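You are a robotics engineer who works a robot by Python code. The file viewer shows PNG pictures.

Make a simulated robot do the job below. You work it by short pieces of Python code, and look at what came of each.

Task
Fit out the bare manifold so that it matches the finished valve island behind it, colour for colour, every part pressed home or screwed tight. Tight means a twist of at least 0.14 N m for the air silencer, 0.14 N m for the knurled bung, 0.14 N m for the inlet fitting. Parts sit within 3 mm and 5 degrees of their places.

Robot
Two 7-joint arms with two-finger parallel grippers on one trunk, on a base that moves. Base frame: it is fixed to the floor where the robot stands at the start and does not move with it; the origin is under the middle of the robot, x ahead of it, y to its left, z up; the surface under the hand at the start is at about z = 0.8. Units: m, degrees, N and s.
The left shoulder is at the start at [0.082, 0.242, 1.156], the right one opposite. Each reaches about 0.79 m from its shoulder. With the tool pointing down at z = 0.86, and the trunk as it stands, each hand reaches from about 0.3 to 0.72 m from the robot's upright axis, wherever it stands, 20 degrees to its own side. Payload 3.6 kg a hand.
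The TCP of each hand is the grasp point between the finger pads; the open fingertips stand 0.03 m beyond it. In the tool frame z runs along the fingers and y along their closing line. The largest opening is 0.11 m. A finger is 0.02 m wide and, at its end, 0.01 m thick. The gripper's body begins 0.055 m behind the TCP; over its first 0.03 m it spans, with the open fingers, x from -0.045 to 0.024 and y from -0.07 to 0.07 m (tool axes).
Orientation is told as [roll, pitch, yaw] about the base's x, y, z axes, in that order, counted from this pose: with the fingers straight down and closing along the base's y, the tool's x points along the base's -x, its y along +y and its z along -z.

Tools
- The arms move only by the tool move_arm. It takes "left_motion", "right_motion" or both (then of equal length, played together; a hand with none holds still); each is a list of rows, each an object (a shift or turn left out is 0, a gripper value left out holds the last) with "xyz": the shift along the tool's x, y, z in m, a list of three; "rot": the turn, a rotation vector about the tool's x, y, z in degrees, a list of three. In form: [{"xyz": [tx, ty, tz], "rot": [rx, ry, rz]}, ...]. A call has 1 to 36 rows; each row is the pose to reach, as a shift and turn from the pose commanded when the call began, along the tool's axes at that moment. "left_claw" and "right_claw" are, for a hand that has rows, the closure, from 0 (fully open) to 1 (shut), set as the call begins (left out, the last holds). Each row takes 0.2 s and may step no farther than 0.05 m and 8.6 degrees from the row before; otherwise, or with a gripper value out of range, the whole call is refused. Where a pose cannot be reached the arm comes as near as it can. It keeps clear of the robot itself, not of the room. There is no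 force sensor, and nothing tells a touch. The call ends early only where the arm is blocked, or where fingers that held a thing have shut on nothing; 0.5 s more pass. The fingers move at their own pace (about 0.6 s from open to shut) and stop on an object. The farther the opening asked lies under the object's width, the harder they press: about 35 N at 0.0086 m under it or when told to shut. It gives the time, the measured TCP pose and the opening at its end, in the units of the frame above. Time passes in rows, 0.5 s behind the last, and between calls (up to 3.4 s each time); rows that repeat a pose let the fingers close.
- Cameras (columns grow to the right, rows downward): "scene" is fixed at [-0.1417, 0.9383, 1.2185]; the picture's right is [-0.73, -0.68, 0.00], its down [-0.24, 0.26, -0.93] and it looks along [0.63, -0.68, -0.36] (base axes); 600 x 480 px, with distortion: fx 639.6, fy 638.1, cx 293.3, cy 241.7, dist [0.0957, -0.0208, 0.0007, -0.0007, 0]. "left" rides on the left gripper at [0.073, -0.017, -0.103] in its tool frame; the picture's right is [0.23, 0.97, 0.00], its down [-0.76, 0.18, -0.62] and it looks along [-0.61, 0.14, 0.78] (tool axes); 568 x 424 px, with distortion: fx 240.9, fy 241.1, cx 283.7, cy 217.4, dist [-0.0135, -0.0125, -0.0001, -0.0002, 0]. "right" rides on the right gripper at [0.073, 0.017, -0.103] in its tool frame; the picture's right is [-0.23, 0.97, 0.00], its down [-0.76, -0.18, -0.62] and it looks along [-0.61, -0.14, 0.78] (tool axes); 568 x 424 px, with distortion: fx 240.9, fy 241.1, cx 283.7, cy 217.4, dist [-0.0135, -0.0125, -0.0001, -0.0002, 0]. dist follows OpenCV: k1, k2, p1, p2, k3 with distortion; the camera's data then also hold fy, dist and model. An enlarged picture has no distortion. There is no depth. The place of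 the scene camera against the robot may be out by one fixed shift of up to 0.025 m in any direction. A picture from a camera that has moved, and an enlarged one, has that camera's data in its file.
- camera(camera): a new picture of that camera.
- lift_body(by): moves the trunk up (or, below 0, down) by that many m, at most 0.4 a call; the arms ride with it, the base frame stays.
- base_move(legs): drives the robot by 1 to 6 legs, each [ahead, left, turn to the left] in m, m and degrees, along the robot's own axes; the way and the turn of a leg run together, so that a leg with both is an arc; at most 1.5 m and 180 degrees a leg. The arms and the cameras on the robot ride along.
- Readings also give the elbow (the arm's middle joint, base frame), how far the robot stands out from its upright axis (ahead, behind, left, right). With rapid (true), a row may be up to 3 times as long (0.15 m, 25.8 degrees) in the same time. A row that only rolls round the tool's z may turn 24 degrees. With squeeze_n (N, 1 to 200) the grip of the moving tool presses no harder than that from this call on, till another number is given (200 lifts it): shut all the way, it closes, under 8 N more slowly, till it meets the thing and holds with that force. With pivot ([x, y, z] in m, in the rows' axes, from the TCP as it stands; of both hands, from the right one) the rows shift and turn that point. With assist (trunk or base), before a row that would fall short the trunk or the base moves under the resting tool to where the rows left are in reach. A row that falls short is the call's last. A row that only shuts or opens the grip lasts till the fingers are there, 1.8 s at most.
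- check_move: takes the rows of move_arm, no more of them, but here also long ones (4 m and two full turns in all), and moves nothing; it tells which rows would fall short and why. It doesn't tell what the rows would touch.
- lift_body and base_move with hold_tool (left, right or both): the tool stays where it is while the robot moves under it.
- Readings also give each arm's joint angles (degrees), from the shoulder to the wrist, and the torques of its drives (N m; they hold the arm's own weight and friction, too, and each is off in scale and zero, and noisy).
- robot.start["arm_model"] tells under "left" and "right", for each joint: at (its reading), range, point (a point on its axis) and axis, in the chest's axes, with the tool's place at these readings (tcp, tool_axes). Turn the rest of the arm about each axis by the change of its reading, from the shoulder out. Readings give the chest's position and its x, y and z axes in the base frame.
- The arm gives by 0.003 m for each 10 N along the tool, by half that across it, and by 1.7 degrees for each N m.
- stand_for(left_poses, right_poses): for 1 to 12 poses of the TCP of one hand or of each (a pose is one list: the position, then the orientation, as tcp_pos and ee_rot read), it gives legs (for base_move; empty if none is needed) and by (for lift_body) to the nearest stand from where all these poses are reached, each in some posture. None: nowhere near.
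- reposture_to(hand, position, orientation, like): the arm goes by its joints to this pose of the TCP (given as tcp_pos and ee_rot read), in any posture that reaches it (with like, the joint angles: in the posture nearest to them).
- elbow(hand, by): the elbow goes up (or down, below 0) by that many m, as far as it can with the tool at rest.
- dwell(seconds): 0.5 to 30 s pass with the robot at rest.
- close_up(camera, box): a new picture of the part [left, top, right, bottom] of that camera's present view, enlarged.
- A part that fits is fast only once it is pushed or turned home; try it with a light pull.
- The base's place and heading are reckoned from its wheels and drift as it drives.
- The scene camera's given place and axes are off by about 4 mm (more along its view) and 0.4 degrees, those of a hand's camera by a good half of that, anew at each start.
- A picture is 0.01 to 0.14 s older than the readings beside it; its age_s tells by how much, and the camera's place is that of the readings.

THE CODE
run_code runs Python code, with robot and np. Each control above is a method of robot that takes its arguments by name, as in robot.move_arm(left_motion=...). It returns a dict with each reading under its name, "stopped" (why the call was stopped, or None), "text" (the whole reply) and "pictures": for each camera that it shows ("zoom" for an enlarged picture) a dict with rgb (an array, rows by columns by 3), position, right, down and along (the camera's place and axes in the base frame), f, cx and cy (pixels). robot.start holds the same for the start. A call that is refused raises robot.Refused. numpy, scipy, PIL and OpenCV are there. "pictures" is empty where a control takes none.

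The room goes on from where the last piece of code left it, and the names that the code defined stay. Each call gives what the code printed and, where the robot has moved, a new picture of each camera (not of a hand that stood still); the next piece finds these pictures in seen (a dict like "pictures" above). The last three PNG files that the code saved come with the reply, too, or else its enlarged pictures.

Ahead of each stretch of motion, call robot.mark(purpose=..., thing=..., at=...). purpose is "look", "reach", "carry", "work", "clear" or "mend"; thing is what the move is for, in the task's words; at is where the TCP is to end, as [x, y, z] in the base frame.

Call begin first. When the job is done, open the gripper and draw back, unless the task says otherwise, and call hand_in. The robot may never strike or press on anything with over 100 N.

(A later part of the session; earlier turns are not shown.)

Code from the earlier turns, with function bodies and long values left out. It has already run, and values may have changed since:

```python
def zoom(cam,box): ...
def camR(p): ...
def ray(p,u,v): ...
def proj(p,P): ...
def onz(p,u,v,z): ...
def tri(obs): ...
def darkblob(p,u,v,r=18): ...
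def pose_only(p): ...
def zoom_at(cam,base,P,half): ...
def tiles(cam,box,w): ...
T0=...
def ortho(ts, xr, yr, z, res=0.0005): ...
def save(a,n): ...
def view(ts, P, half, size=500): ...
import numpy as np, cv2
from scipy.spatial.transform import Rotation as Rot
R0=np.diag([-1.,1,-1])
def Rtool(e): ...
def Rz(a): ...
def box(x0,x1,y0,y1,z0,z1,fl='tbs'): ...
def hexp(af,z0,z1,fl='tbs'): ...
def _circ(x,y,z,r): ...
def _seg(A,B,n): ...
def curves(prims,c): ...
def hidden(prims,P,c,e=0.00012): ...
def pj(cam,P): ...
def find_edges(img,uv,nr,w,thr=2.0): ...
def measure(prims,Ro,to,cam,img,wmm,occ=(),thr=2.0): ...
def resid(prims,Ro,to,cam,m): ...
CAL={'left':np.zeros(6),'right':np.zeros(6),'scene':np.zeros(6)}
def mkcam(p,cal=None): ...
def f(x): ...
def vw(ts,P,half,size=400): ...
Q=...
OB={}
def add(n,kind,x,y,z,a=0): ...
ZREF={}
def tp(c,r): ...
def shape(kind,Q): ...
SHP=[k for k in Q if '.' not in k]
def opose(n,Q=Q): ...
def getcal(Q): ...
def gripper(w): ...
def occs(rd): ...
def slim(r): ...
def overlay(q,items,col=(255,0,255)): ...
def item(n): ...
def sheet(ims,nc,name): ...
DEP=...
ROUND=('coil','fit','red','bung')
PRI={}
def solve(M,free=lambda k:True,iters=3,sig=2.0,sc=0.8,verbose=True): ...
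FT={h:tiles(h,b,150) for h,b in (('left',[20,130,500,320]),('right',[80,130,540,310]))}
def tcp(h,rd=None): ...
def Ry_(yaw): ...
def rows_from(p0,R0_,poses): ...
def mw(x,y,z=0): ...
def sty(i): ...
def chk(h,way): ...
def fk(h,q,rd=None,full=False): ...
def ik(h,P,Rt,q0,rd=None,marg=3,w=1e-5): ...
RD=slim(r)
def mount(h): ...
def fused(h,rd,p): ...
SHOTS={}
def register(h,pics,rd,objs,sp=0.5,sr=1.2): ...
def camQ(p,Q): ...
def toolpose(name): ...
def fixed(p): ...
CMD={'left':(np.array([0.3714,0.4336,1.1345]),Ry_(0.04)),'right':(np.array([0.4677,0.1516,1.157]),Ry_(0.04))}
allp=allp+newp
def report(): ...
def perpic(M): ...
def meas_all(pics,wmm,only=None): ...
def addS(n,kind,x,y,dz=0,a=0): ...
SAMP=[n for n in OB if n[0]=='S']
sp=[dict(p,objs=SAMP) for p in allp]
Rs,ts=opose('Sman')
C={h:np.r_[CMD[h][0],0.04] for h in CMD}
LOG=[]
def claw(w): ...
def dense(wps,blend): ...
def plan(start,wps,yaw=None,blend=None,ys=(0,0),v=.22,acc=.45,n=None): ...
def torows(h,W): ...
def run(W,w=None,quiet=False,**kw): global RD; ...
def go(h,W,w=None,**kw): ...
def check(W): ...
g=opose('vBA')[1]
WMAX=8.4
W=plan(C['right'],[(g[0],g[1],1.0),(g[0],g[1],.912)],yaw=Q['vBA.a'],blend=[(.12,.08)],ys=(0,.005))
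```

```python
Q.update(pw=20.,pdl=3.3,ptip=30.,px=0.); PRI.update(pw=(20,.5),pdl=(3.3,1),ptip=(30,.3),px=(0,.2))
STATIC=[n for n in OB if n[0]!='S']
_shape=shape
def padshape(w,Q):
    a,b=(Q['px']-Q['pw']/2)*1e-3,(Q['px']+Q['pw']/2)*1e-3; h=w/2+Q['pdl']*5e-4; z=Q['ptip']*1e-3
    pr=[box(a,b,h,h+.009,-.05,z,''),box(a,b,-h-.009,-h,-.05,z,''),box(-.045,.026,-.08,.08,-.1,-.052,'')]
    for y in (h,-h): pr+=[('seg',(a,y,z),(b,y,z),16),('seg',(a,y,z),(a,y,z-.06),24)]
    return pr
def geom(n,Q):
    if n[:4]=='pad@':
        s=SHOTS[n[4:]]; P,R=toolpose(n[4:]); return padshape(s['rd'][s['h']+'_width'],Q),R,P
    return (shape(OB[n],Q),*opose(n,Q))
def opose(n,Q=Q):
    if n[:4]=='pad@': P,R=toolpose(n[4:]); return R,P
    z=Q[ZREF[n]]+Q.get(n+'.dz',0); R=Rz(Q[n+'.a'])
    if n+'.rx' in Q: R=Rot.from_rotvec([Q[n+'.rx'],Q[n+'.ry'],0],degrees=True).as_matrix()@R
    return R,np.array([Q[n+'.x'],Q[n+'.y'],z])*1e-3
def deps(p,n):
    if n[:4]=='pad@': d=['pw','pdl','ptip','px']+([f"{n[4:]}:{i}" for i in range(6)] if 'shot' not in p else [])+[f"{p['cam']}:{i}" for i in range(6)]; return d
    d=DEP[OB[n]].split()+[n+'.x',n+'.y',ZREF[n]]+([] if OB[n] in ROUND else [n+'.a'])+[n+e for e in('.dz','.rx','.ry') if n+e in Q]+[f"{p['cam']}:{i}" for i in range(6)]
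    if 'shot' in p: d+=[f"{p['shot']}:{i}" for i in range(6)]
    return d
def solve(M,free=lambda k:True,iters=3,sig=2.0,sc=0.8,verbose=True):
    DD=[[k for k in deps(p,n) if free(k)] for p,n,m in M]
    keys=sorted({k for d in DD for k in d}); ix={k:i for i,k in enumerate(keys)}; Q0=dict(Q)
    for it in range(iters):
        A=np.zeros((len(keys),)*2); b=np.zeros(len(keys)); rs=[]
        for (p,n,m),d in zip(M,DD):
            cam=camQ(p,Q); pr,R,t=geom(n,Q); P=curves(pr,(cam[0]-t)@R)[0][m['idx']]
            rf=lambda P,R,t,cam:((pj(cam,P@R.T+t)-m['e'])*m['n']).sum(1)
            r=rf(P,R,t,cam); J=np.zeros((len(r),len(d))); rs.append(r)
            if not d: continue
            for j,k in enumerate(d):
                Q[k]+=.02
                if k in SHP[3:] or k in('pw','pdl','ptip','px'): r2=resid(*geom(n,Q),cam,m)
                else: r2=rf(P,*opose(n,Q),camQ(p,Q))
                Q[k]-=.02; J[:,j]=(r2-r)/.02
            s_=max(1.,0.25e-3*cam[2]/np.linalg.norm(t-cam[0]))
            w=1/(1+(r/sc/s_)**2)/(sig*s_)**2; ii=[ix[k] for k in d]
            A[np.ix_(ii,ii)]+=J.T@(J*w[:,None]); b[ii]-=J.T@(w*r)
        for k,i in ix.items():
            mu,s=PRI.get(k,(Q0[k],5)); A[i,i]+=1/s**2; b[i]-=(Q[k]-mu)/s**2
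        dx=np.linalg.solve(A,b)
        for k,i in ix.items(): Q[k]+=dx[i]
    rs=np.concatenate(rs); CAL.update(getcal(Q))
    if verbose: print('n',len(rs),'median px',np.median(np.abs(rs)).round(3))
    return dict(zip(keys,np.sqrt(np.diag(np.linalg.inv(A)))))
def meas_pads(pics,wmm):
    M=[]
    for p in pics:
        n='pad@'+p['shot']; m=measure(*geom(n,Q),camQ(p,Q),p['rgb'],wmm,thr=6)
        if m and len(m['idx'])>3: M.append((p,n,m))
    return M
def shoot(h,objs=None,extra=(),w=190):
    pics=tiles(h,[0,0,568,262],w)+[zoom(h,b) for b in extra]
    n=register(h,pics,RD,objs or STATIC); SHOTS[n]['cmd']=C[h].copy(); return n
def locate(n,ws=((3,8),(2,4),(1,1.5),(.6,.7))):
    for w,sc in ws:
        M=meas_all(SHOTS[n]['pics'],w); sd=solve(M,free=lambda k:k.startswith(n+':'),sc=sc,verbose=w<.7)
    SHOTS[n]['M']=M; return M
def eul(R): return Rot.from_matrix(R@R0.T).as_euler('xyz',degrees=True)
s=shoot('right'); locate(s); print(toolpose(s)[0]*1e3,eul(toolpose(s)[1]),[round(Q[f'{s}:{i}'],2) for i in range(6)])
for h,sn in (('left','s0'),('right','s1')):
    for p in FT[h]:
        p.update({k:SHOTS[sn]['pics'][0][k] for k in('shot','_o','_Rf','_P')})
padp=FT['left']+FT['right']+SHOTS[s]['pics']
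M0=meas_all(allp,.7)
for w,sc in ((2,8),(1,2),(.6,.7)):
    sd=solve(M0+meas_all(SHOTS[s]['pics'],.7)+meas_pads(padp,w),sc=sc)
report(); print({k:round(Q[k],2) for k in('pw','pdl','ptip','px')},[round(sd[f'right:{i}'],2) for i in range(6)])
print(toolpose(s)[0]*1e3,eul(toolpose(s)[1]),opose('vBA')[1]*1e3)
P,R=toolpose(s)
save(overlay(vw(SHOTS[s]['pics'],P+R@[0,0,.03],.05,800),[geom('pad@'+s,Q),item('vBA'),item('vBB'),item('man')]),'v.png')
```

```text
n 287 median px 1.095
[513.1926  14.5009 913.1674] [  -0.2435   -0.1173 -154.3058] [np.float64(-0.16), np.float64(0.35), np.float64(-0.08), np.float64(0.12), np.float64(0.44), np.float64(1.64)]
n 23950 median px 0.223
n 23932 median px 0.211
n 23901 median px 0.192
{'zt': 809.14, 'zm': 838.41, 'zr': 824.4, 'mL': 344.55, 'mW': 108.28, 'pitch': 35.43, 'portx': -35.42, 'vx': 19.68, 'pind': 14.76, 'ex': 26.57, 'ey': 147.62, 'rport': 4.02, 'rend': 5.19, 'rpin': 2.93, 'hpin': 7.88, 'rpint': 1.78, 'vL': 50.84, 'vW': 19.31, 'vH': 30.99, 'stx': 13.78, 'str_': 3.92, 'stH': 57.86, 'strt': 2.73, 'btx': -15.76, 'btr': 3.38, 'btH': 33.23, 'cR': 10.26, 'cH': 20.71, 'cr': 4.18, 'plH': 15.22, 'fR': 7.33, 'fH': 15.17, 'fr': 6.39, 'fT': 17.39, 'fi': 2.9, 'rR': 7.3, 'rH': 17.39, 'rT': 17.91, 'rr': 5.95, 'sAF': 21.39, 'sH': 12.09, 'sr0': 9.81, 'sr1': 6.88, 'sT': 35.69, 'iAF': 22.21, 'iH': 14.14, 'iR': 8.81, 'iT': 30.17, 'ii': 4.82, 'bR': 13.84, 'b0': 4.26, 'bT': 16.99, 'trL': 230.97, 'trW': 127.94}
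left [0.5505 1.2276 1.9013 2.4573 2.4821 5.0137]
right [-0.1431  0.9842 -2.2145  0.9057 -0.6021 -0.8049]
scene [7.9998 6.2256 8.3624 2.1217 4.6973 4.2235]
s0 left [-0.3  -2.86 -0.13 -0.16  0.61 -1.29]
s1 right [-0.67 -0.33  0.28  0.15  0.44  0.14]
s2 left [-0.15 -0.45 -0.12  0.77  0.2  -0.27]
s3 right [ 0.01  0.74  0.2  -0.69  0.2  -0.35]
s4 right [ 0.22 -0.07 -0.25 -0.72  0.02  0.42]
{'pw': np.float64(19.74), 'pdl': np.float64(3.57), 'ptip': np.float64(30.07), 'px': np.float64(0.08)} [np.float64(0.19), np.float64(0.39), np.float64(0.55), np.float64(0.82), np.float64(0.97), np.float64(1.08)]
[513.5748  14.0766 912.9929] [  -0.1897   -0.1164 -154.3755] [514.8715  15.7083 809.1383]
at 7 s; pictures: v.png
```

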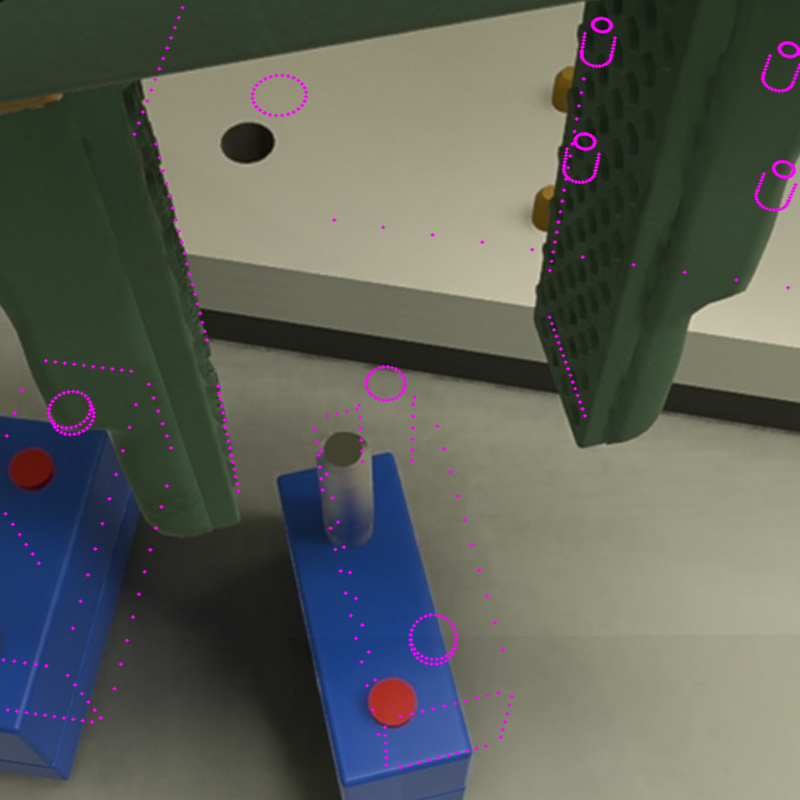

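```python
def coarse(n,rng=14,step=1.0):
    pics=SHOTS[n]['pics']; data=[]
    for p in pics:
        cam=camQ(p,Q); im=cv2.GaussianBlur(p['rgb'].astype(np.float32),(0,0),2.0)
        gx,gy=cv2.Sobel(im,-1,1,0),cv2.Sobel(im,-1,0,1); Ws=[];Ts=[]
        for o in p['objs']:
            pr,R,t=geom(o,Q); c=(cam[0]-t)@R; P,T=curves(pr,c); W=P@R.T+t; uv=pj(cam,W)
            k=(((W-cam[0])@cam[1])[:,2]>.03)&(uv[:,0]>-50)&(uv[:,0]<620)&(uv[:,1]>-50)&(uv[:,1]<470)
            if k.any(): k[k]=~hidden(pr,P[k],c); Ws.append(W[k]);Ts.append(T[k]@R.T)
        if Ws and sum(map(len,Ws)):
            W=np.vstack(Ws);T=np.vstack(Ts); t=pj(cam,W+T*1e-4)-pj(cam,W); t/=np.linalg.norm(t,axis=1)[:,None]+1e-9; data.append((cam,gx,gy,W,t))
    best=[]
    for dx in np.arange(-rng,rng+.1,step):
        for dy in np.arange(-rng,rng+.1,step):
            sc=0
            for cam,gx,gy,W,t in data:
                uv=pj(cam,W-[dx*1e-3,dy*1e-3,0]).round().astype(int); k=(uv[:,0]>=0)&(uv[:,0]<gx.shape[1])&(uv[:,1]>=0)&(uv[:,1]<gx.shape[0]); u,v=uv[k].T
                sc+=np.sqrt(np.linalg.norm(-gx[v,u]*t[k,1,None]+gy[v,u]*t[k,0,None],axis=1)).sum()
            best.append((sc,dx,dy))
    best.sort(reverse=True); Q[n+':0']+=best[0][1];Q[n+':1']+=best[0][2]; return best[:3]
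print(coarse(s))
for i in range(6): PRI[f'{s}:{i}']=(0,30)
locate(s); print([round(float(Q[f'{s}:{i}']),2) for i in range(6)])
for c in ('left','right'):
    for i in range(6): PRI[f'{c}:{i}']=(0,[2.4,2.4,4,4.2,4.2,4.2][i])
for i in range(6): PRI[f'{s}:{i}']=(0,.5 if i<3 else 1.2)
sd=solve(M0+SHOTS[s]['M'],sc=.7,iters=5); report()
print(toolpose(s)[0]*1e3,eul(toolpose(s)[1]),opose('vBA')[1]*1e3,[round(sd[f'right:{i}'],2) for i in range(6)])
P,R=toolpose(s)
ims=[overlay(vw(SHOTS[s]['pics'],P+R@[0,0,.03],.05,700),[geom('pad@'+s,Q),item('vBA'),item('vBB'),item('man')])]
for h,sn in (('left','s0'),('right','s1')):
    P,R=toolpose(sn); ims.append(overlay(vw(FT[h],P+R@[0,0,.03],.085,700),[geom('pad@'+sn,Q)]))
sheet(ims,2,'v.png')
```

```text
[(np.float64(16677.64418451771), np.float64(-13.0), np.float64(6.0)), (np.float64(16627.43591129343), np.float64(-13.0), np.float64(7.0)), (np.float64(16474.10904128707), np.float64(-10.0), np.float64(4.0))]
n 1780 median px 0.441
[-9.88, 3.49, 2.62, 5.33, 1.91, -2.62]
n 25082 median px 0.195
{'zt': 805.55, 'zm': 835.02, 'zr': 820.87, 'mL': 346.83, 'mW': 108.99, 'pitch': 35.67, 'portx': -35.65, 'vx': 19.81, 'pind': 14.86, 'ex': 26.74, 'ey': 148.59, 'rport': 4.05, 'rend': 5.22, 'rpin': 2.94, 'hpin': 7.91, 'rpint': 1.79, 'vL': 51.16, 'vW': 19.45, 'vH': 31.18, 'stx': 13.87, 'str_': 3.95, 'stH': 58.25, 'strt': 2.74, 'btx': -15.86, 'btr': 3.41, 'btH': 33.43, 'cR': 10.32, 'cH': 20.84, 'cr': 4.21, 'plH': 15.31, 'fR': 7.38, 'fH': 15.17, 'fr': 6.44, 'fT': 17.52, 'fi': 2.92, 'rR': 7.35, 'rH': 17.39, 'rT': 18.05, 'rr': 5.99, 'sAF': 21.53, 'sH': 12.14, 'sr0': 9.88, 'sr1': 6.93, 'sT': 35.9, 'iAF': 22.37, 'iH': 14.21, 'iR': 8.87, 'iT': 30.36, 'ii': 4.85, 'bR': 13.94, 'b0': 4.27, 'bT': 17.09, 'trL': 232.58, 'trW': 128.87}
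left [-1.5158  1.7709  3.5173  2.6666  3.6979  3.5908]
right [-1.2665  4.0976  0.2646  0.6798 -0.9017 -2.9236]
scene [8.5546 7.9638 6.6956 2.1388 2.6394 3.3904]
s0 left [ 0.35 -3.3   0.01 -0.33  0.43 -0.91]
s1 right [-0.64 -1.63 -0.25  1.36  0.23  0.96]
s2 left [ 0.09  0.16 -0.01  0.71 -0.06  0.13]
s3 right [-0.31  0.55 -0.42  0.61  0.07  0.46]
s4 right [-0.66  0.28  0.77  1.86  0.97 -0.45]
[512.6896  14.4264 914.0214] [  -0.3464   -0.1017 -154.4254] [519.2821  12.4668 805.5521] [np.float64(0.42), np.float64(1.12), np.float64(1.44), np.float64(0.77), np.float64(1.39), np.float64(1.65)]
at 7 s; pictures: v.png
```

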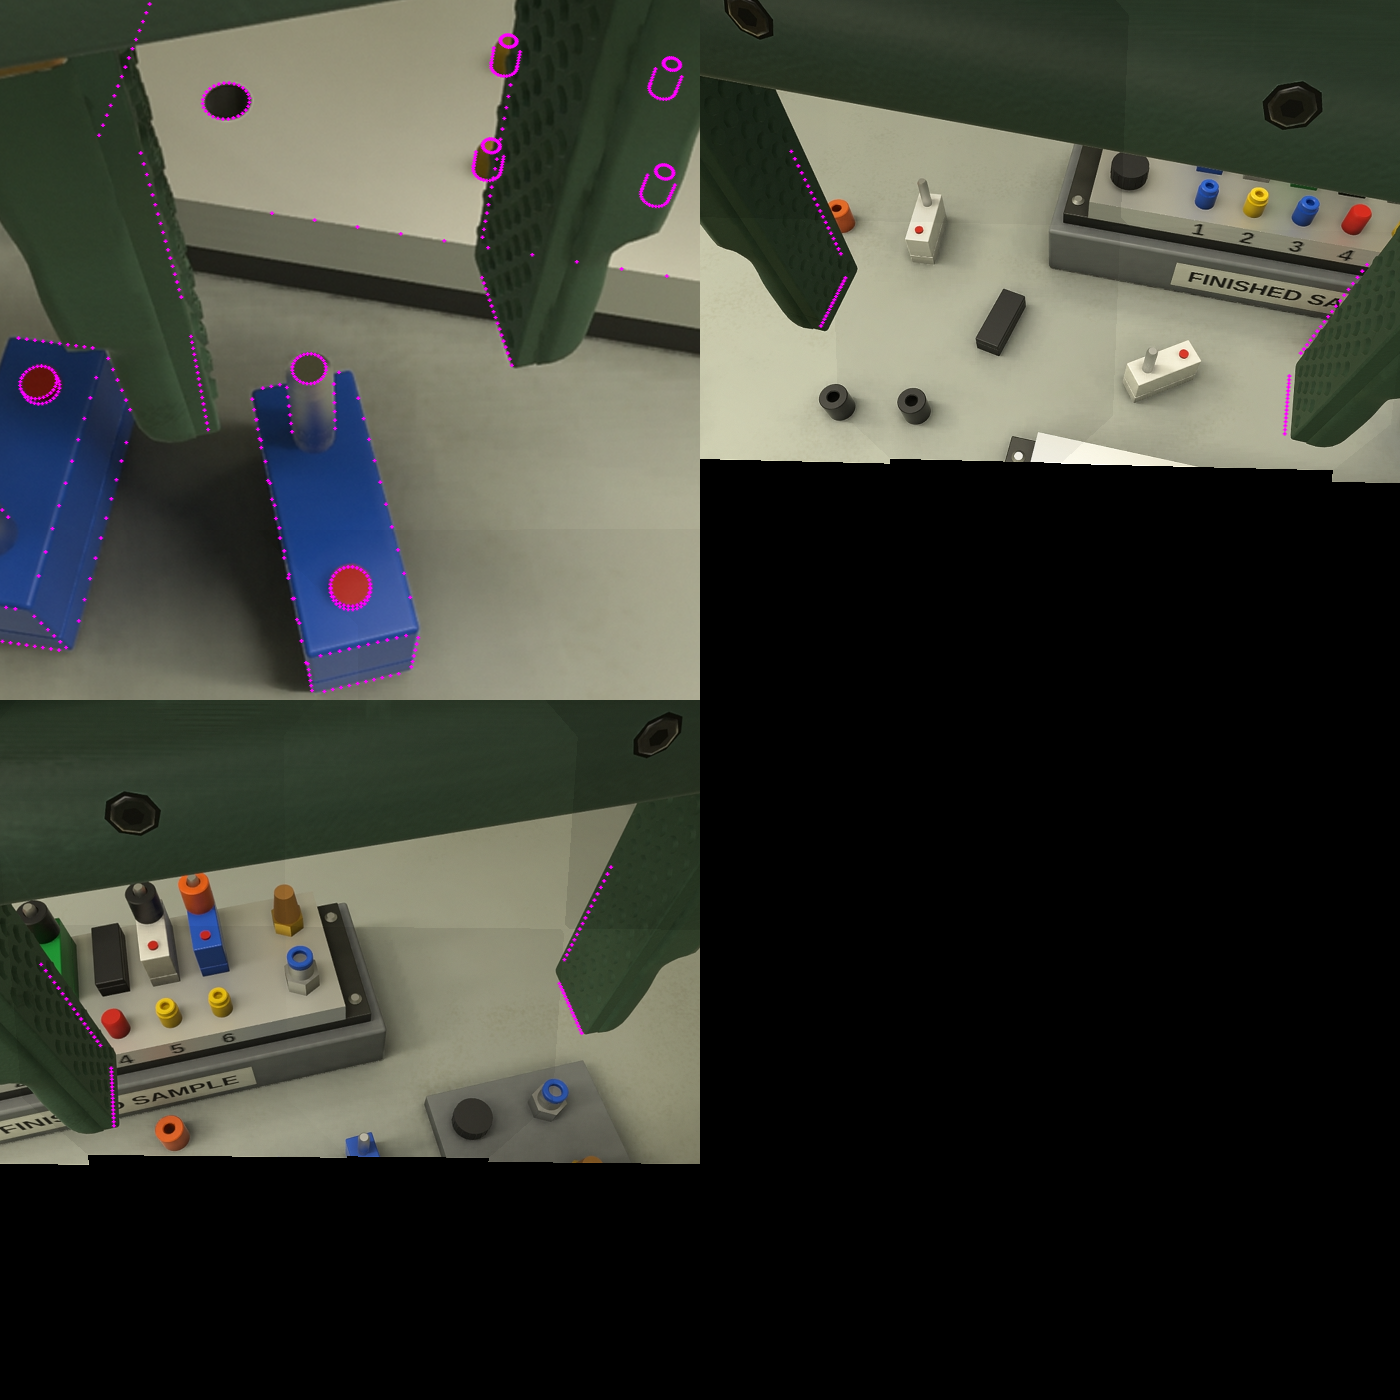

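```python
PRI.update(pw=(20,.7),pdl=(3.3,2),ptip=(30,.4),px=(0,.3))
for w,sc in ((2,8),(1.5,4),(1,2),(.5,.7)):
    MP=meas_pads(padp,w); sd=solve(M0+meas_all(SHOTS[s]['pics'],.7)+MP,sc=sc)
report(); print({k:round(Q[k],2) for k in('pw','pdl','ptip','px')},[round(sd[f'right:{i}'],2) for i in range(6)])
print(toolpose(s)[0]*1e3,eul(toolpose(s)[1]),opose('vBA')[1]*1e3)
ims=[]
for pics,sn,w in ((FT['left'],'s0',.11),(FT['right'],'s1',.11),(SHOTS[s]['pics'],s,.04)):
    P,R=toolpose(sn)
    for sg in (-1,1): ims.append(overlay(vw(pics,P+R@[0,sg*w/2,.02],.02,480),[geom('pad@'+sn,Q)]))
sheet(ims,2,'v.png')
```

```text
n 25612 median px 0.231
n 25840 median px 0.226
n 25868 median px 0.215
n 25865 median px 0.191
{'zt': 801.79, 'zm': 831.45, 'zr': 817.27, 'mL': 348.92, 'mW': 109.65, 'pitch': 35.88, 'portx': -35.87, 'vx': 19.93, 'pind': 14.95, 'ex': 26.9, 'ey': 149.49, 'rport': 4.07, 'rend': 5.25, 'rpin': 2.96, 'hpin': 7.97, 'rpint': 1.8, 'vL': 51.5, 'vW': 19.57, 'vH': 31.36, 'stx': 13.95, 'str_': 3.98, 'stH': 58.6, 'strt': 2.77, 'btx': -15.95, 'btr': 3.43, 'btH': 33.64, 'cR': 10.39, 'cH': 20.98, 'cr': 4.23, 'plH': 15.41, 'fR': 7.42, 'fH': 15.25, 'fr': 6.47, 'fT': 17.6, 'fi': 2.94, 'rR': 7.39, 'rH': 17.4, 'rT': 18.13, 'rr': 6.03, 'sAF': 21.66, 'sH': 12.21, 'sr0': 9.93, 'sr1': 6.97, 'sT': 36.11, 'iAF': 22.51, 'iH': 14.26, 'iR': 8.94, 'iT': 30.5, 'ii': 4.88, 'bR': 14.02, 'b0': 4.3, 'bT': 17.16, 'trL': 233.89, 'trW': 129.62}
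left [0.3186 1.2535 4.6489 2.699  3.3046 4.328 ]
right [-1.0033  2.744   0.6929  0.7022 -0.0042 -2.4781]
scene [ 6.9583 11.2151  1.7102  2.0993  3.3218  3.6047]
s0 left [-0.05 -4.36  0.1  -0.41  0.39 -0.83]
s1 right [-0.08 -3.04 -0.09  0.57  0.54 -0.01]
s2 left [-0.17  0.16  0.09  0.6  -0.01  0.2 ]
s3 right [ 0.32  0.21 -0.22 -0.27  0.22 -0.5 ]
s4 right [-0.12  0.1   0.16  0.09  0.68  0.49]
{'pw': np.float64(20.04), 'pdl': np.float64(1.61), 'ptip': np.float64(30.01), 'px': np.float64(-0.02)} [np.float64(0.19), np.float64(0.38), np.float64(0.49), np.float64(0.75), np.float64(1.0), np.float64(1.02)]
[513.2264  14.2527 913.4028] [  -0.2476   -0.1305 -154.3714] [519.9115  11.709  801.7896]
at 7 s; pictures: v.png
```

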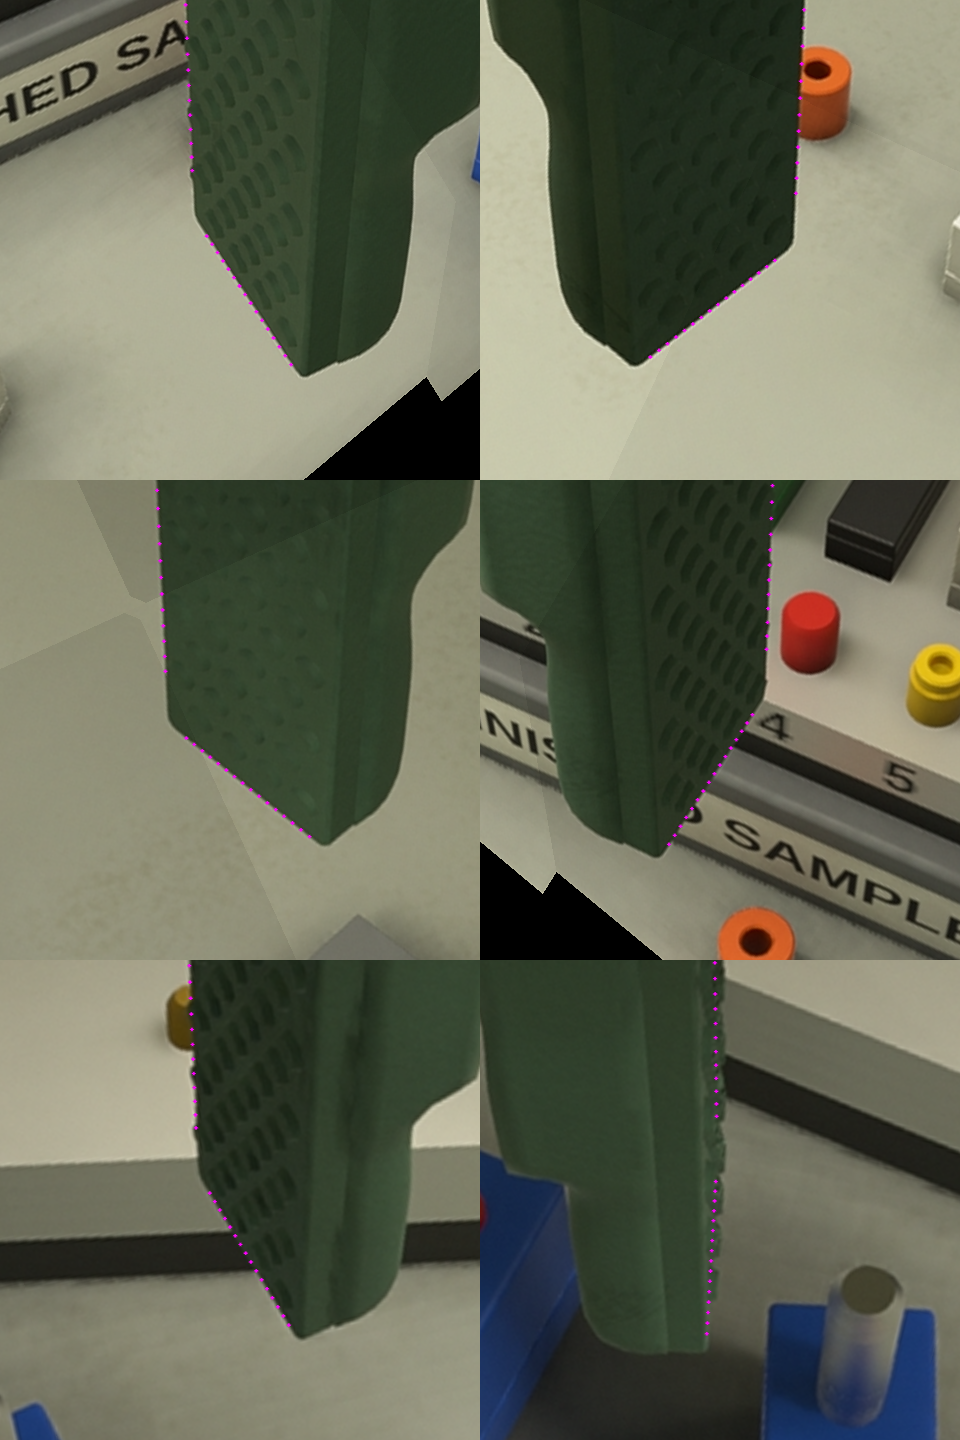

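```python
PRI['ey']=(150,.01)
for n in('s0','s1'):
    PRI[n+':1']=(-4,2)
MP=meas_pads(padp,.5); SHOTS[s]['M']=meas_all(SHOTS[s]['pics'],.7)
sd=solve(M0+SHOTS[s]['M']+MP,sc=.7,iters=4)
report(); print({k:round(Q[k],2) for k in('pw','pdl','ptip','px')})
for n in STATIC: print(n,*[round(Q[n+e],2) for e in('.x','.y','.a')])
print(toolpose(s)[0]*1e3,eul(toolpose(s)[1]),C['right'])
```

```text
n 25871 median px 0.19
{'zt': 800.42, 'zm': 830.18, 'zr': 815.97, 'mL': 350.07, 'mW': 110.01, 'pitch': 36.0, 'portx': -35.99, 'vx': 19.99, 'pind': 15.0, 'ex': 26.99, 'ey': 150.0, 'rport': 4.08, 'rend': 5.26, 'rpin': 2.97, 'hpin': 8.0, 'rpint': 1.8, 'vL': 51.67, 'vW': 19.64, 'vH': 31.47, 'stx': 14.0, 'str_': 3.99, 'stH': 58.79, 'strt': 2.78, 'btx': -16.0, 'btr': 3.44, 'btH': 33.75, 'cR': 10.42, 'cH': 21.05, 'cr': 4.24, 'plH': 15.46, 'fR': 7.45, 'fH': 15.26, 'fr': 6.49, 'fT': 17.62, 'fi': 2.95, 'rR': 7.42, 'rH': 17.4, 'rT': 18.17, 'rr': 6.05, 'sAF': 21.73, 'sH': 12.22, 'sr0': 9.97, 'sr1': 6.99, 'sT': 36.2, 'iAF': 22.59, 'iH': 14.28, 'iR': 8.96, 'iT': 30.57, 'ii': 4.89, 'bR': 14.05, 'b0': 4.28, 'bT': 17.21, 'trL': 234.62, 'trW': 130.03}
left [0.4286 1.1359 4.6176 2.7766 2.9342 4.6629]
right [-0.976   2.6205  0.6774  0.7702 -0.3226 -2.16  ]
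scene [ 6.3536 12.3332 -1.0361  2.103   3.7802  3.7595]
s0 left [-0.34 -4.32  0.2  -0.33  0.41 -0.81]
s1 right [-0.19 -3.85  0.11  0.63  0.57 -0.02]
s2 left [-0.38  0.76  0.19  0.72 -0.01  0.23]
s3 right [ 0.27 -0.02 -0.02 -0.25  0.21 -0.52]
s4 right [ 0.14 -0.61 -0.43 -0.01  0.66  0.56]
{'pw': np.float64(19.84), 'pdl': np.float64(1.53), 'ptip': np.float64(29.99), 'px': np.float64(0.06)}
man 400.32 115.69 1.6
vG 390.44 597.77 98.14
vWB 612.9 435.88 7.04
vWA 525.98 216.02 127.14
vBA 520.07 10.96 -154.4
vBB 524.97 -47.1 4.06
plate 542.62 348.14 -8.89
cC 323.87 600.95 0
cB 442.66 445.81 0
cA 454.02 388.96 0
cOL 610.37 517.62 0
cOR 589.6 89.4 0
tray 461.02 -172.71 1.61
bung 547.19 -130.3 0
inlet 548.84 -190.24 1.69
s1 487.22 -131.97 1.54
s2 488.91 -191.95 1.39
fB1 417.24 -133.76 0
fY1 418.38 -173.78 0
fB2 419.52 -213.74 0
fY2 367.32 -135.22 0
fR 368.42 -175.36 0
fY3 369.55 -215.18 0
[513.4902  13.5403 912.8172] [  -0.2422   -0.1319 -154.3675] [   0.5149    0.0158    0.912  -154.2801]
at 7 s; pictures: none, as the robot has not moved
```

```python
def offs(n):
    P,R=toolpose(n); c=SHOTS[n]['cmd']; e=eul(R); return np.r_[P-c[:3],(e[2]-c[3]+180)%360-180]
OFF={'right':offs(s),'left':np.zeros(4)}
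g=opose('vBA')[1]+[0,0,.039]; t=g-OFF['right'][:3]
W=plan(C['right'],[(t[0],t[1],.885),t],yaw=Q['vBA.a']-OFF['right'][3],blend=[(.015,.015)],v=.12)
robot.mark(purpose='reach',thing='blue valve',at=list(g))
go('right',W)
def look(h,ex=(),**kw):
    s=shoot(h,[n for n in STATIC if n not in ex],**kw); locate(s); P,R=toolpose(s); OFF[h]=offs(s)
    print(s,'tool',(P*1e3).round(2),eul(R).round(2),'off',(OFF[h]*[1e3,1e3,1e3,1]).round(2),'vs readings',np.array([Q[f'{s}:{i}'] for i in range(6)]).round(1)); return s
s=look('right'); P,R=toolpose(s); print((opose('vBA')[1]-P)@R*1e3)
save(overlay(vw(SHOTS[s]['pics'],P+R@[0,0,.03],.05,500),[geom('pad@'+s,Q),item('vBA'),item('vBB')]),'v.png')
```

```text
right t 8.4 cmd [ 521.5   13.2  838.6 -154.3] meas-cmd [-0.5 -0.8 -0.8] fk-cmd [-0.9 -0.9  2.1] rot [-0.3, 0.0, -154.4] w 0.04 
   q [87.4, 32.2, -95.3, 90.1, -128.5, 93.3, 5.9] tq [17.9, 1.36, 6.99, 1.61, -0.01, -0.06, 0.09]
n 534 median px 0.382
s5 tool [520.36  12.45 838.37] [  -0.27   -0.16 -154.37] off [-1.14 -0.75 -0.22 -0.06] vs readings [ 0.3 -1.   0.  -0.4  0.9  0.6]
[-0.8003  1.3988 37.9551]
at 8 s; pictures: scene, right, v.png
```

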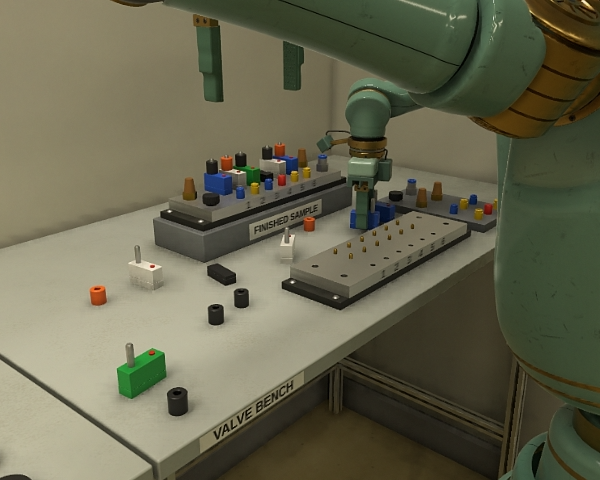

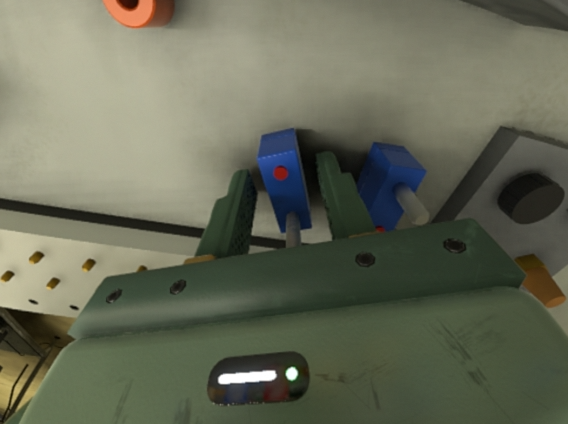

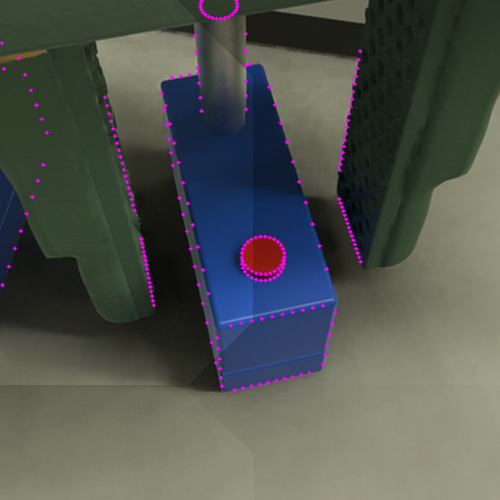

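```python
HELD={}
def hold_row(h,n=1): return np.tile(C[h],(n,1))
t=mw(Q['vx'],sty(1),12+38)-OFF['right'][:3]; c=C['right']
W=plan(c,[(c[0],c[1],.915),(t[0],t[1],.915),t],yaw=Q['man.a']-OFF['right'][3],blend=[(.045,.035),(.04,.028)],ys=(.015,.004))
print(len(W),check({'right':W}))
robot.mark(purpose='carry',thing='blue valve',at=list(mw(Q['vx'],sty(1),38)))
go('right',np.vstack([hold_row('right'),W]),0.)
STATIC.remove('vBA')
```

```text
22 every row is in reach
right t 13.7 cmd [418.9 207.  880.4   1.7] meas-cmd [ 0.3 -0.2  1.4] fk-cmd [-0.9  0.4  3.4] rot [-0.1, 0.4, 1.7] w 0.0195 
   q [102.2, 3.8, -108.0, 95.4, -114.0, 85.6, -115.6] tq [16.78, 1.5, 7.24, 0.31, 0.02, 0.03, 0.09]
at 14 s; pictures: scene, right
```

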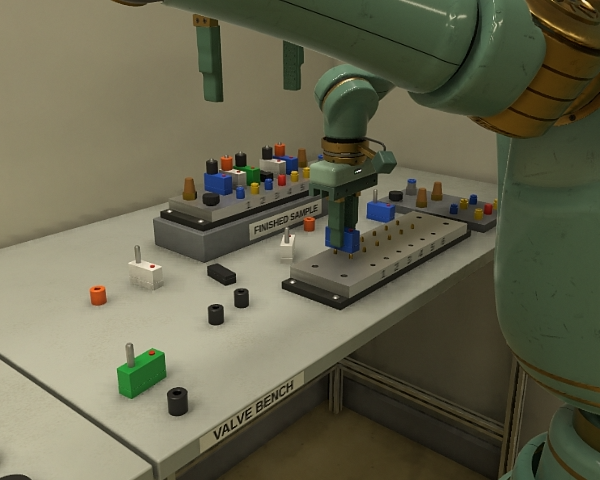

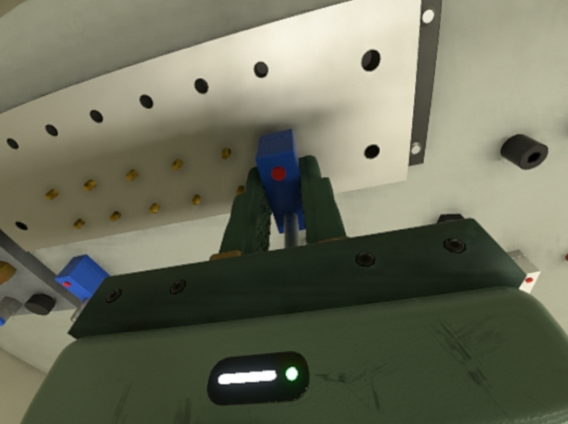

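```python
SC0=dict(pose_only(robot.start['pictures']['scene']),cam='scene')
def scene_zoom(P,half=50):
    o,R,f,cx,cy=camQ(dict(SC0),Q); u,v=pj((o,R,f,cx,cy),np.array(P)[None])[0]
    p=zoom('scene',[u-half,v-half*.8,u+half,v+half*.8]); p['cam']='scene';p['rd']=RD; return p
def setpose(n,kind,R,t):
    OB[n]=kind; ZREF[n]='zm'; Q[n+'.x'],Q[n+'.y']=t[:2]*1e3; Q[n+'.dz']=t[2]*1e3-Q['zm']
    Q[n+'.a']=np.degrees(np.arctan2(R[1,0],R[0,0])); Q[n+'.rx']=-np.degrees(R[1,2]); Q[n+'.ry']=np.degrees(R[0,2])
def inman(n):
    Rm,tm=opose('man'); return np.r_[(opose(n)[1]-tm)@Rm*1e3,Q[n+'.a']-Q['man.a'],Q.get(n+'.rx',0),Q.get(n+'.ry',0)]
def gripper(w):
    h=w/2+.0005
    return [box(-.0102,.0102,h,h+.011,-.06,.0302),box(-.0102,.0102,-h-.011,-h,-.06,.0302),box(-.0105,.0105,h,h+.018,-.06,.007),box(-.0105,.0105,-h-.018,-h,-.06,.007),box(-.045,.026,-.08,.08,-.1,-.052)]
def part(h,n,show=True,ws=((2,5),(1,1.5),(.6,.7)),tilt=1.5,extra_items=()):
    kind,Rh,th=HELD[h]
    s=shoot(h,STATIC,extra=[[225,115,345,215]]); P,R=toolpose(s)
    for p in SHOTS[s]['pics']: p['occ']=[(shape(kind,Q),R@Rh,P+R@th)]
    locate(s); P,R=toolpose(s); OFF[h]=offs(s)
    print(s,'tool',(P*1e3).round(2),eul(R).round(2),'off',(OFF[h]*[1e3,1e3,1e3,1]).round(2),'vs readings',np.array([Q[f'{s}:{i}'] for i in range(6)]).round(1))
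    setpose(n,kind,R@Rh,P+R@th)
    for e in('.rx','.ry'): PRI[n+e]=(Q[n+e],tilt)
    z=scene_zoom(P+R@th+[0,0,.012]); z['objs']=STATIC; SHOTS[s]['scene']=z
    pics=[dict(p,objs=STATIC+[n],occ=[]) for p in (SHOTS[s]['pics'][-1],z)]
    for w,sc in ws:
        M=meas_all(pics,w,only=[n]); sd=solve(M,free=lambda k:k.startswith(n+'.'),sc=sc,verbose=w<.7)
    Ro,to=opose(n); HELD[h]=(kind,R.T@Ro,R.T@(to-P))
    print(n,'in manifold',inman(n).round(2),'sd',{k[len(n):]:round(float(v),2) for k,v in sd.items()},'in hand',(HELD[h][2]*1e3).round(2),[len(m['idx']) for _,_,m in M])
    if show:
        hf=.035 if kind in('valve','plate') else .025
        sheet([overlay(vw([p],to+[0,0,hf*.4],hf,520),[item(n),*extra_items]) for p in pics],2,'v.png')
    return s
HELD['right']=('valve',R0.T.copy(),np.array([-.0008,0,.038]))
s=part('right','V1'); print(Q['vx'],sty(1))
```

```text
n 1411 median px 0.149
s6 tool [418.   207.28 881.59] [-0.12  0.28  1.73] off [-0.94  0.33  1.19  0.08] vs readings [-0.9 -0.2 -0.3  0.5 -0.7 -0. ]
n 189 median px 0.52
V1 in manifold [21.21 91.3  13.41  0.08  0.18  0.31] sd {'.a': 0.39, '.dz': 0.12, '.rx': 0.33, '.ry': 0.26, '.x': 0.14, '.y': 0.22} in hand [-1.17  0.3  37.99] [89, 100]
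19.994173814489287 89.99534983297269
at 14 s; pictures: v.png
```

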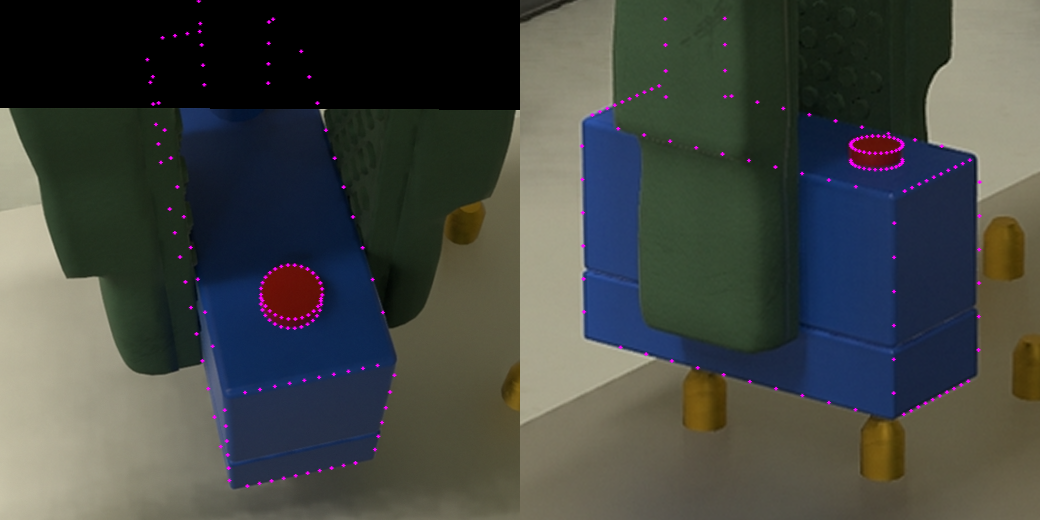

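```python
def align_rows(h,n,tx,ty,zs,yaw=True):
    m=inman(n); Rm,_=opose('man'); d=Rm@np.array([tx-m[0],ty-m[1],0])*1e-3
    return np.array([np.r_[C[h][:3]+d+[0,0,(z-m[2])*1e-3],C[h][3]-(((m[3]+90)%180-90) if yaw else 0)] for z in zs])
W=align_rows('right','V1',Q['vx'],sty(1),[11.5,9.5,7,4.5])
go('right',W); s=part('right','V1')
```

```text
right t 14.8 cmd [417.8 205.6 871.5   1.6] meas-cmd [-1.8  0.4  2.8] fk-cmd [-2.5  0.8  3.6] rot [-0.1, 0.4, 1.6] w 0.0195 
   q [101.4, 3.9, -108.5, 95.4, -114.5, 85.0, -115.1] tq [15.77, 2.7, 5.52, -0.87, -0.41, -0.08, 0.0]
n 1357 median px 0.137
s7 tool [416.78 205.96 874.96] [-0.11  0.25  1.65] off [-0.98  0.34  3.47  0.08] vs readings [ 0.7  0.1 -0.1 -0.3 -1.2  0.4]
n 186 median px 0.65
V1 in manifold [19.99 89.83  6.45 -0.31  0.14  0.35] sd {'.a': 0.49, '.dz': 0.12, '.rx': 0.33, '.ry': 0.26, '.x': 0.14, '.y': 0.24} in hand [-1.19  0.12 38.33] [86, 100]
at 15 s; pictures: scene, right, v.png
```

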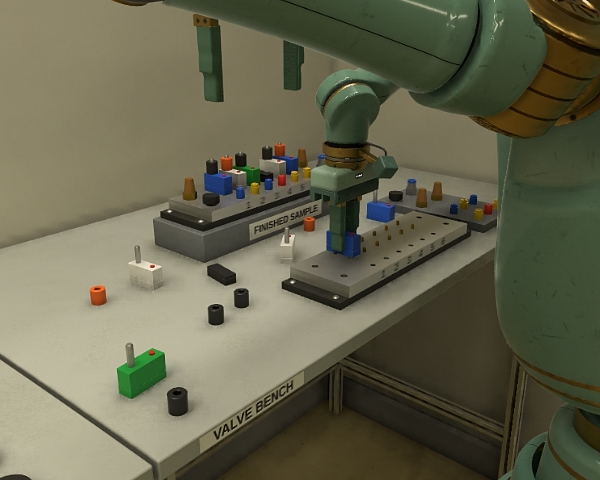

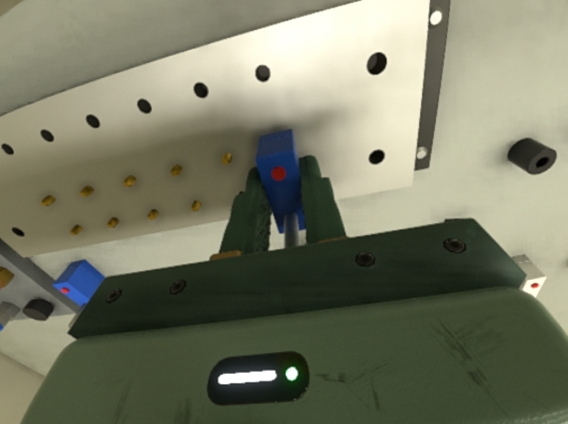

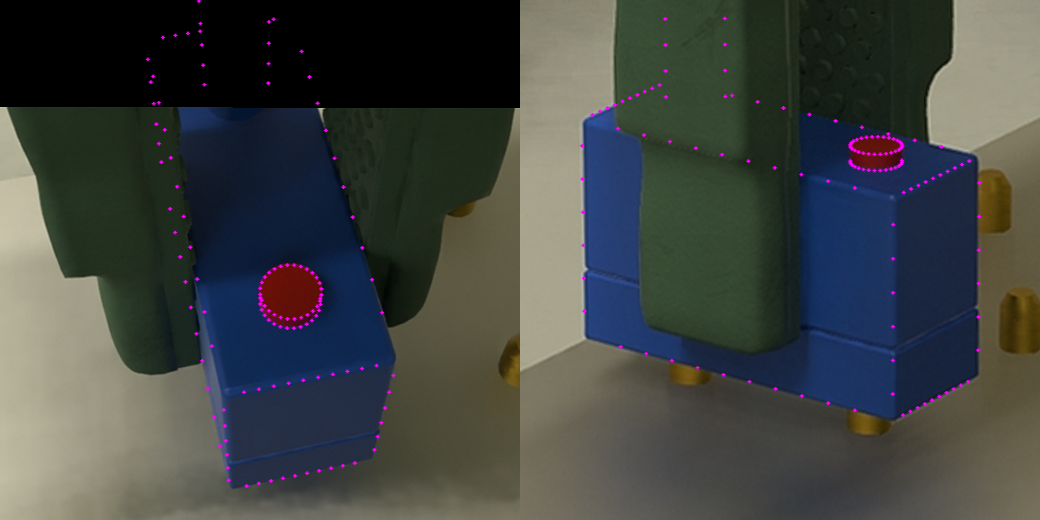

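```python
def force(h,rd0,rd=None):
    rd=rd or RD; p,R,pts,axs=fk(h,rd[h+'_joint angles'],rd,True); p=p+R@[0,0,.03]
    J=np.cross(axs,p-pts); dt=np.array(rd[h+'_joint torques'])-rd0[h+'_joint torques']; w=1/np.array([.3,.3,.2,.2,.06,.06,.06])
    return -np.linalg.lstsq(J*w[:,None],dt*w,rcond=None)[0]
free_rd=SHOTS['s6']['rd']; print(force('right',free_rd))
def dz_rows(h,dzs): return np.array([C[h]+[0,0,d*1e-3,0] for d in dzs])
robot.mark(purpose='work',thing='blue valve',at=list(mw(Q['vx'],sty(1),38)))
go('right',dz_rows('right',[-2.5,-5,-7.5,-10,-11.5])); print(force('right',free_rd))
s=part('right','V1')
```

```text
[-2.4297  0.6223  5.1633]
right t 16.1 cmd [417.8 205.6 860.    1.6] meas-cmd [-0.5 -0.1  9. ] fk-cmd [ 0.1 -0.3  8.2] rot [0.0, 0.0, 1.6] w 0.0195 
   q [100.7, 3.8, -109.0, 95.0, -115.1, 84.2, -114.7] tq [11.06, 1.77, 1.96, -0.43, -0.78, -0.57, 0.05]
[-3.5039 -2.0238 20.0344]
n 1288 median px 0.129
s8 tool [416.56 205.99 868.75] [ 0.02 -0.01  1.66] off [-1.19  0.37  8.77  0.09] vs readings [-0.3 -0.6 -0.1  0.1 -0.2  0.7]
n 177 median px 0.721
V1 in manifold [19.94 89.98  0.32 -0.22  0.3   0.05] sd {'.a': 0.46, '.dz': 0.14, '.rx': 0.33, '.ry': 0.27, '.x': 0.14, '.y': 0.22} in hand [-1.17  0.15 38.26] [88, 89]
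at 16 s; pictures: scene, right, v.png
```

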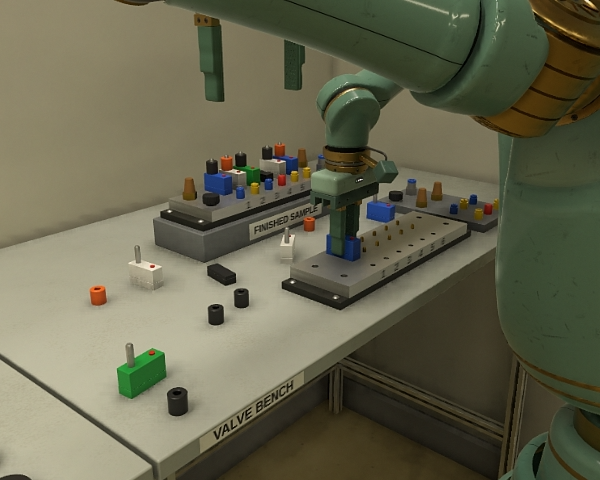

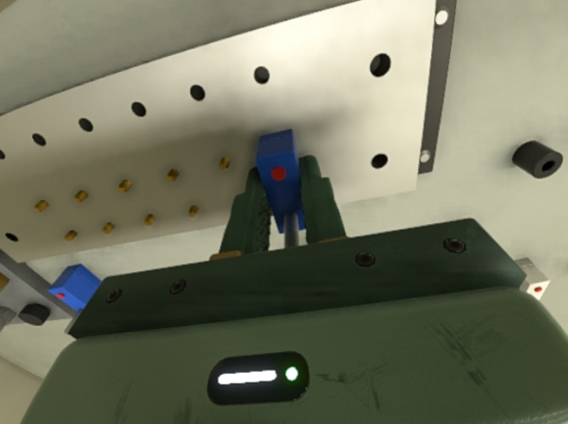

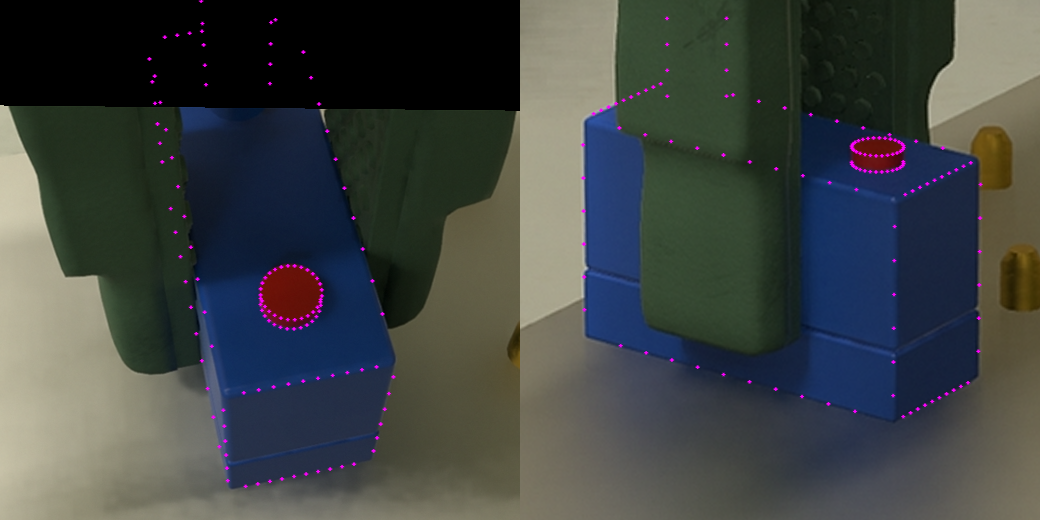

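```python
go('right',dz_rows('right',[4,7.6,9.2])); print(force('right',free_rd))
s=part('right','V1')
```

```text
right t 16.9 cmd [417.8 205.6 869.2   1.6] meas-cmd [-0.5 -0.2 -0.2] fk-cmd [-2.7  0.6 -0.5] rot [0.0, 0.0, 1.6] w 0.0195 
   q [100.9, 3.9, -109.0, 95.6, -115.2, 84.2, -114.3] tq [18.78, 2.21, 7.45, 0.17, 0.03, 0.37, 0.02]
[-0.2129  2.2567 -4.0448]
n 1284 median px 0.134
s9 tool [416.56 205.95 868.76] [ 0.07 -0.01  1.67] off [-1.2   0.33 -0.42  0.1 ] vs readings [-0.3 -0.6 -0.1  0.8 -0.2  0.7]
n 181 median px 0.689
V1 in manifold [19.92 89.98  0.35 -0.23  0.34  0.04] sd {'.a': 0.46, '.dz': 0.13, '.rx': 0.33, '.ry': 0.26, '.x': 0.14, '.y': 0.22} in hand [-1.17  0.16 38.24] [88, 93]
at 17 s; pictures: scene, v.png
```

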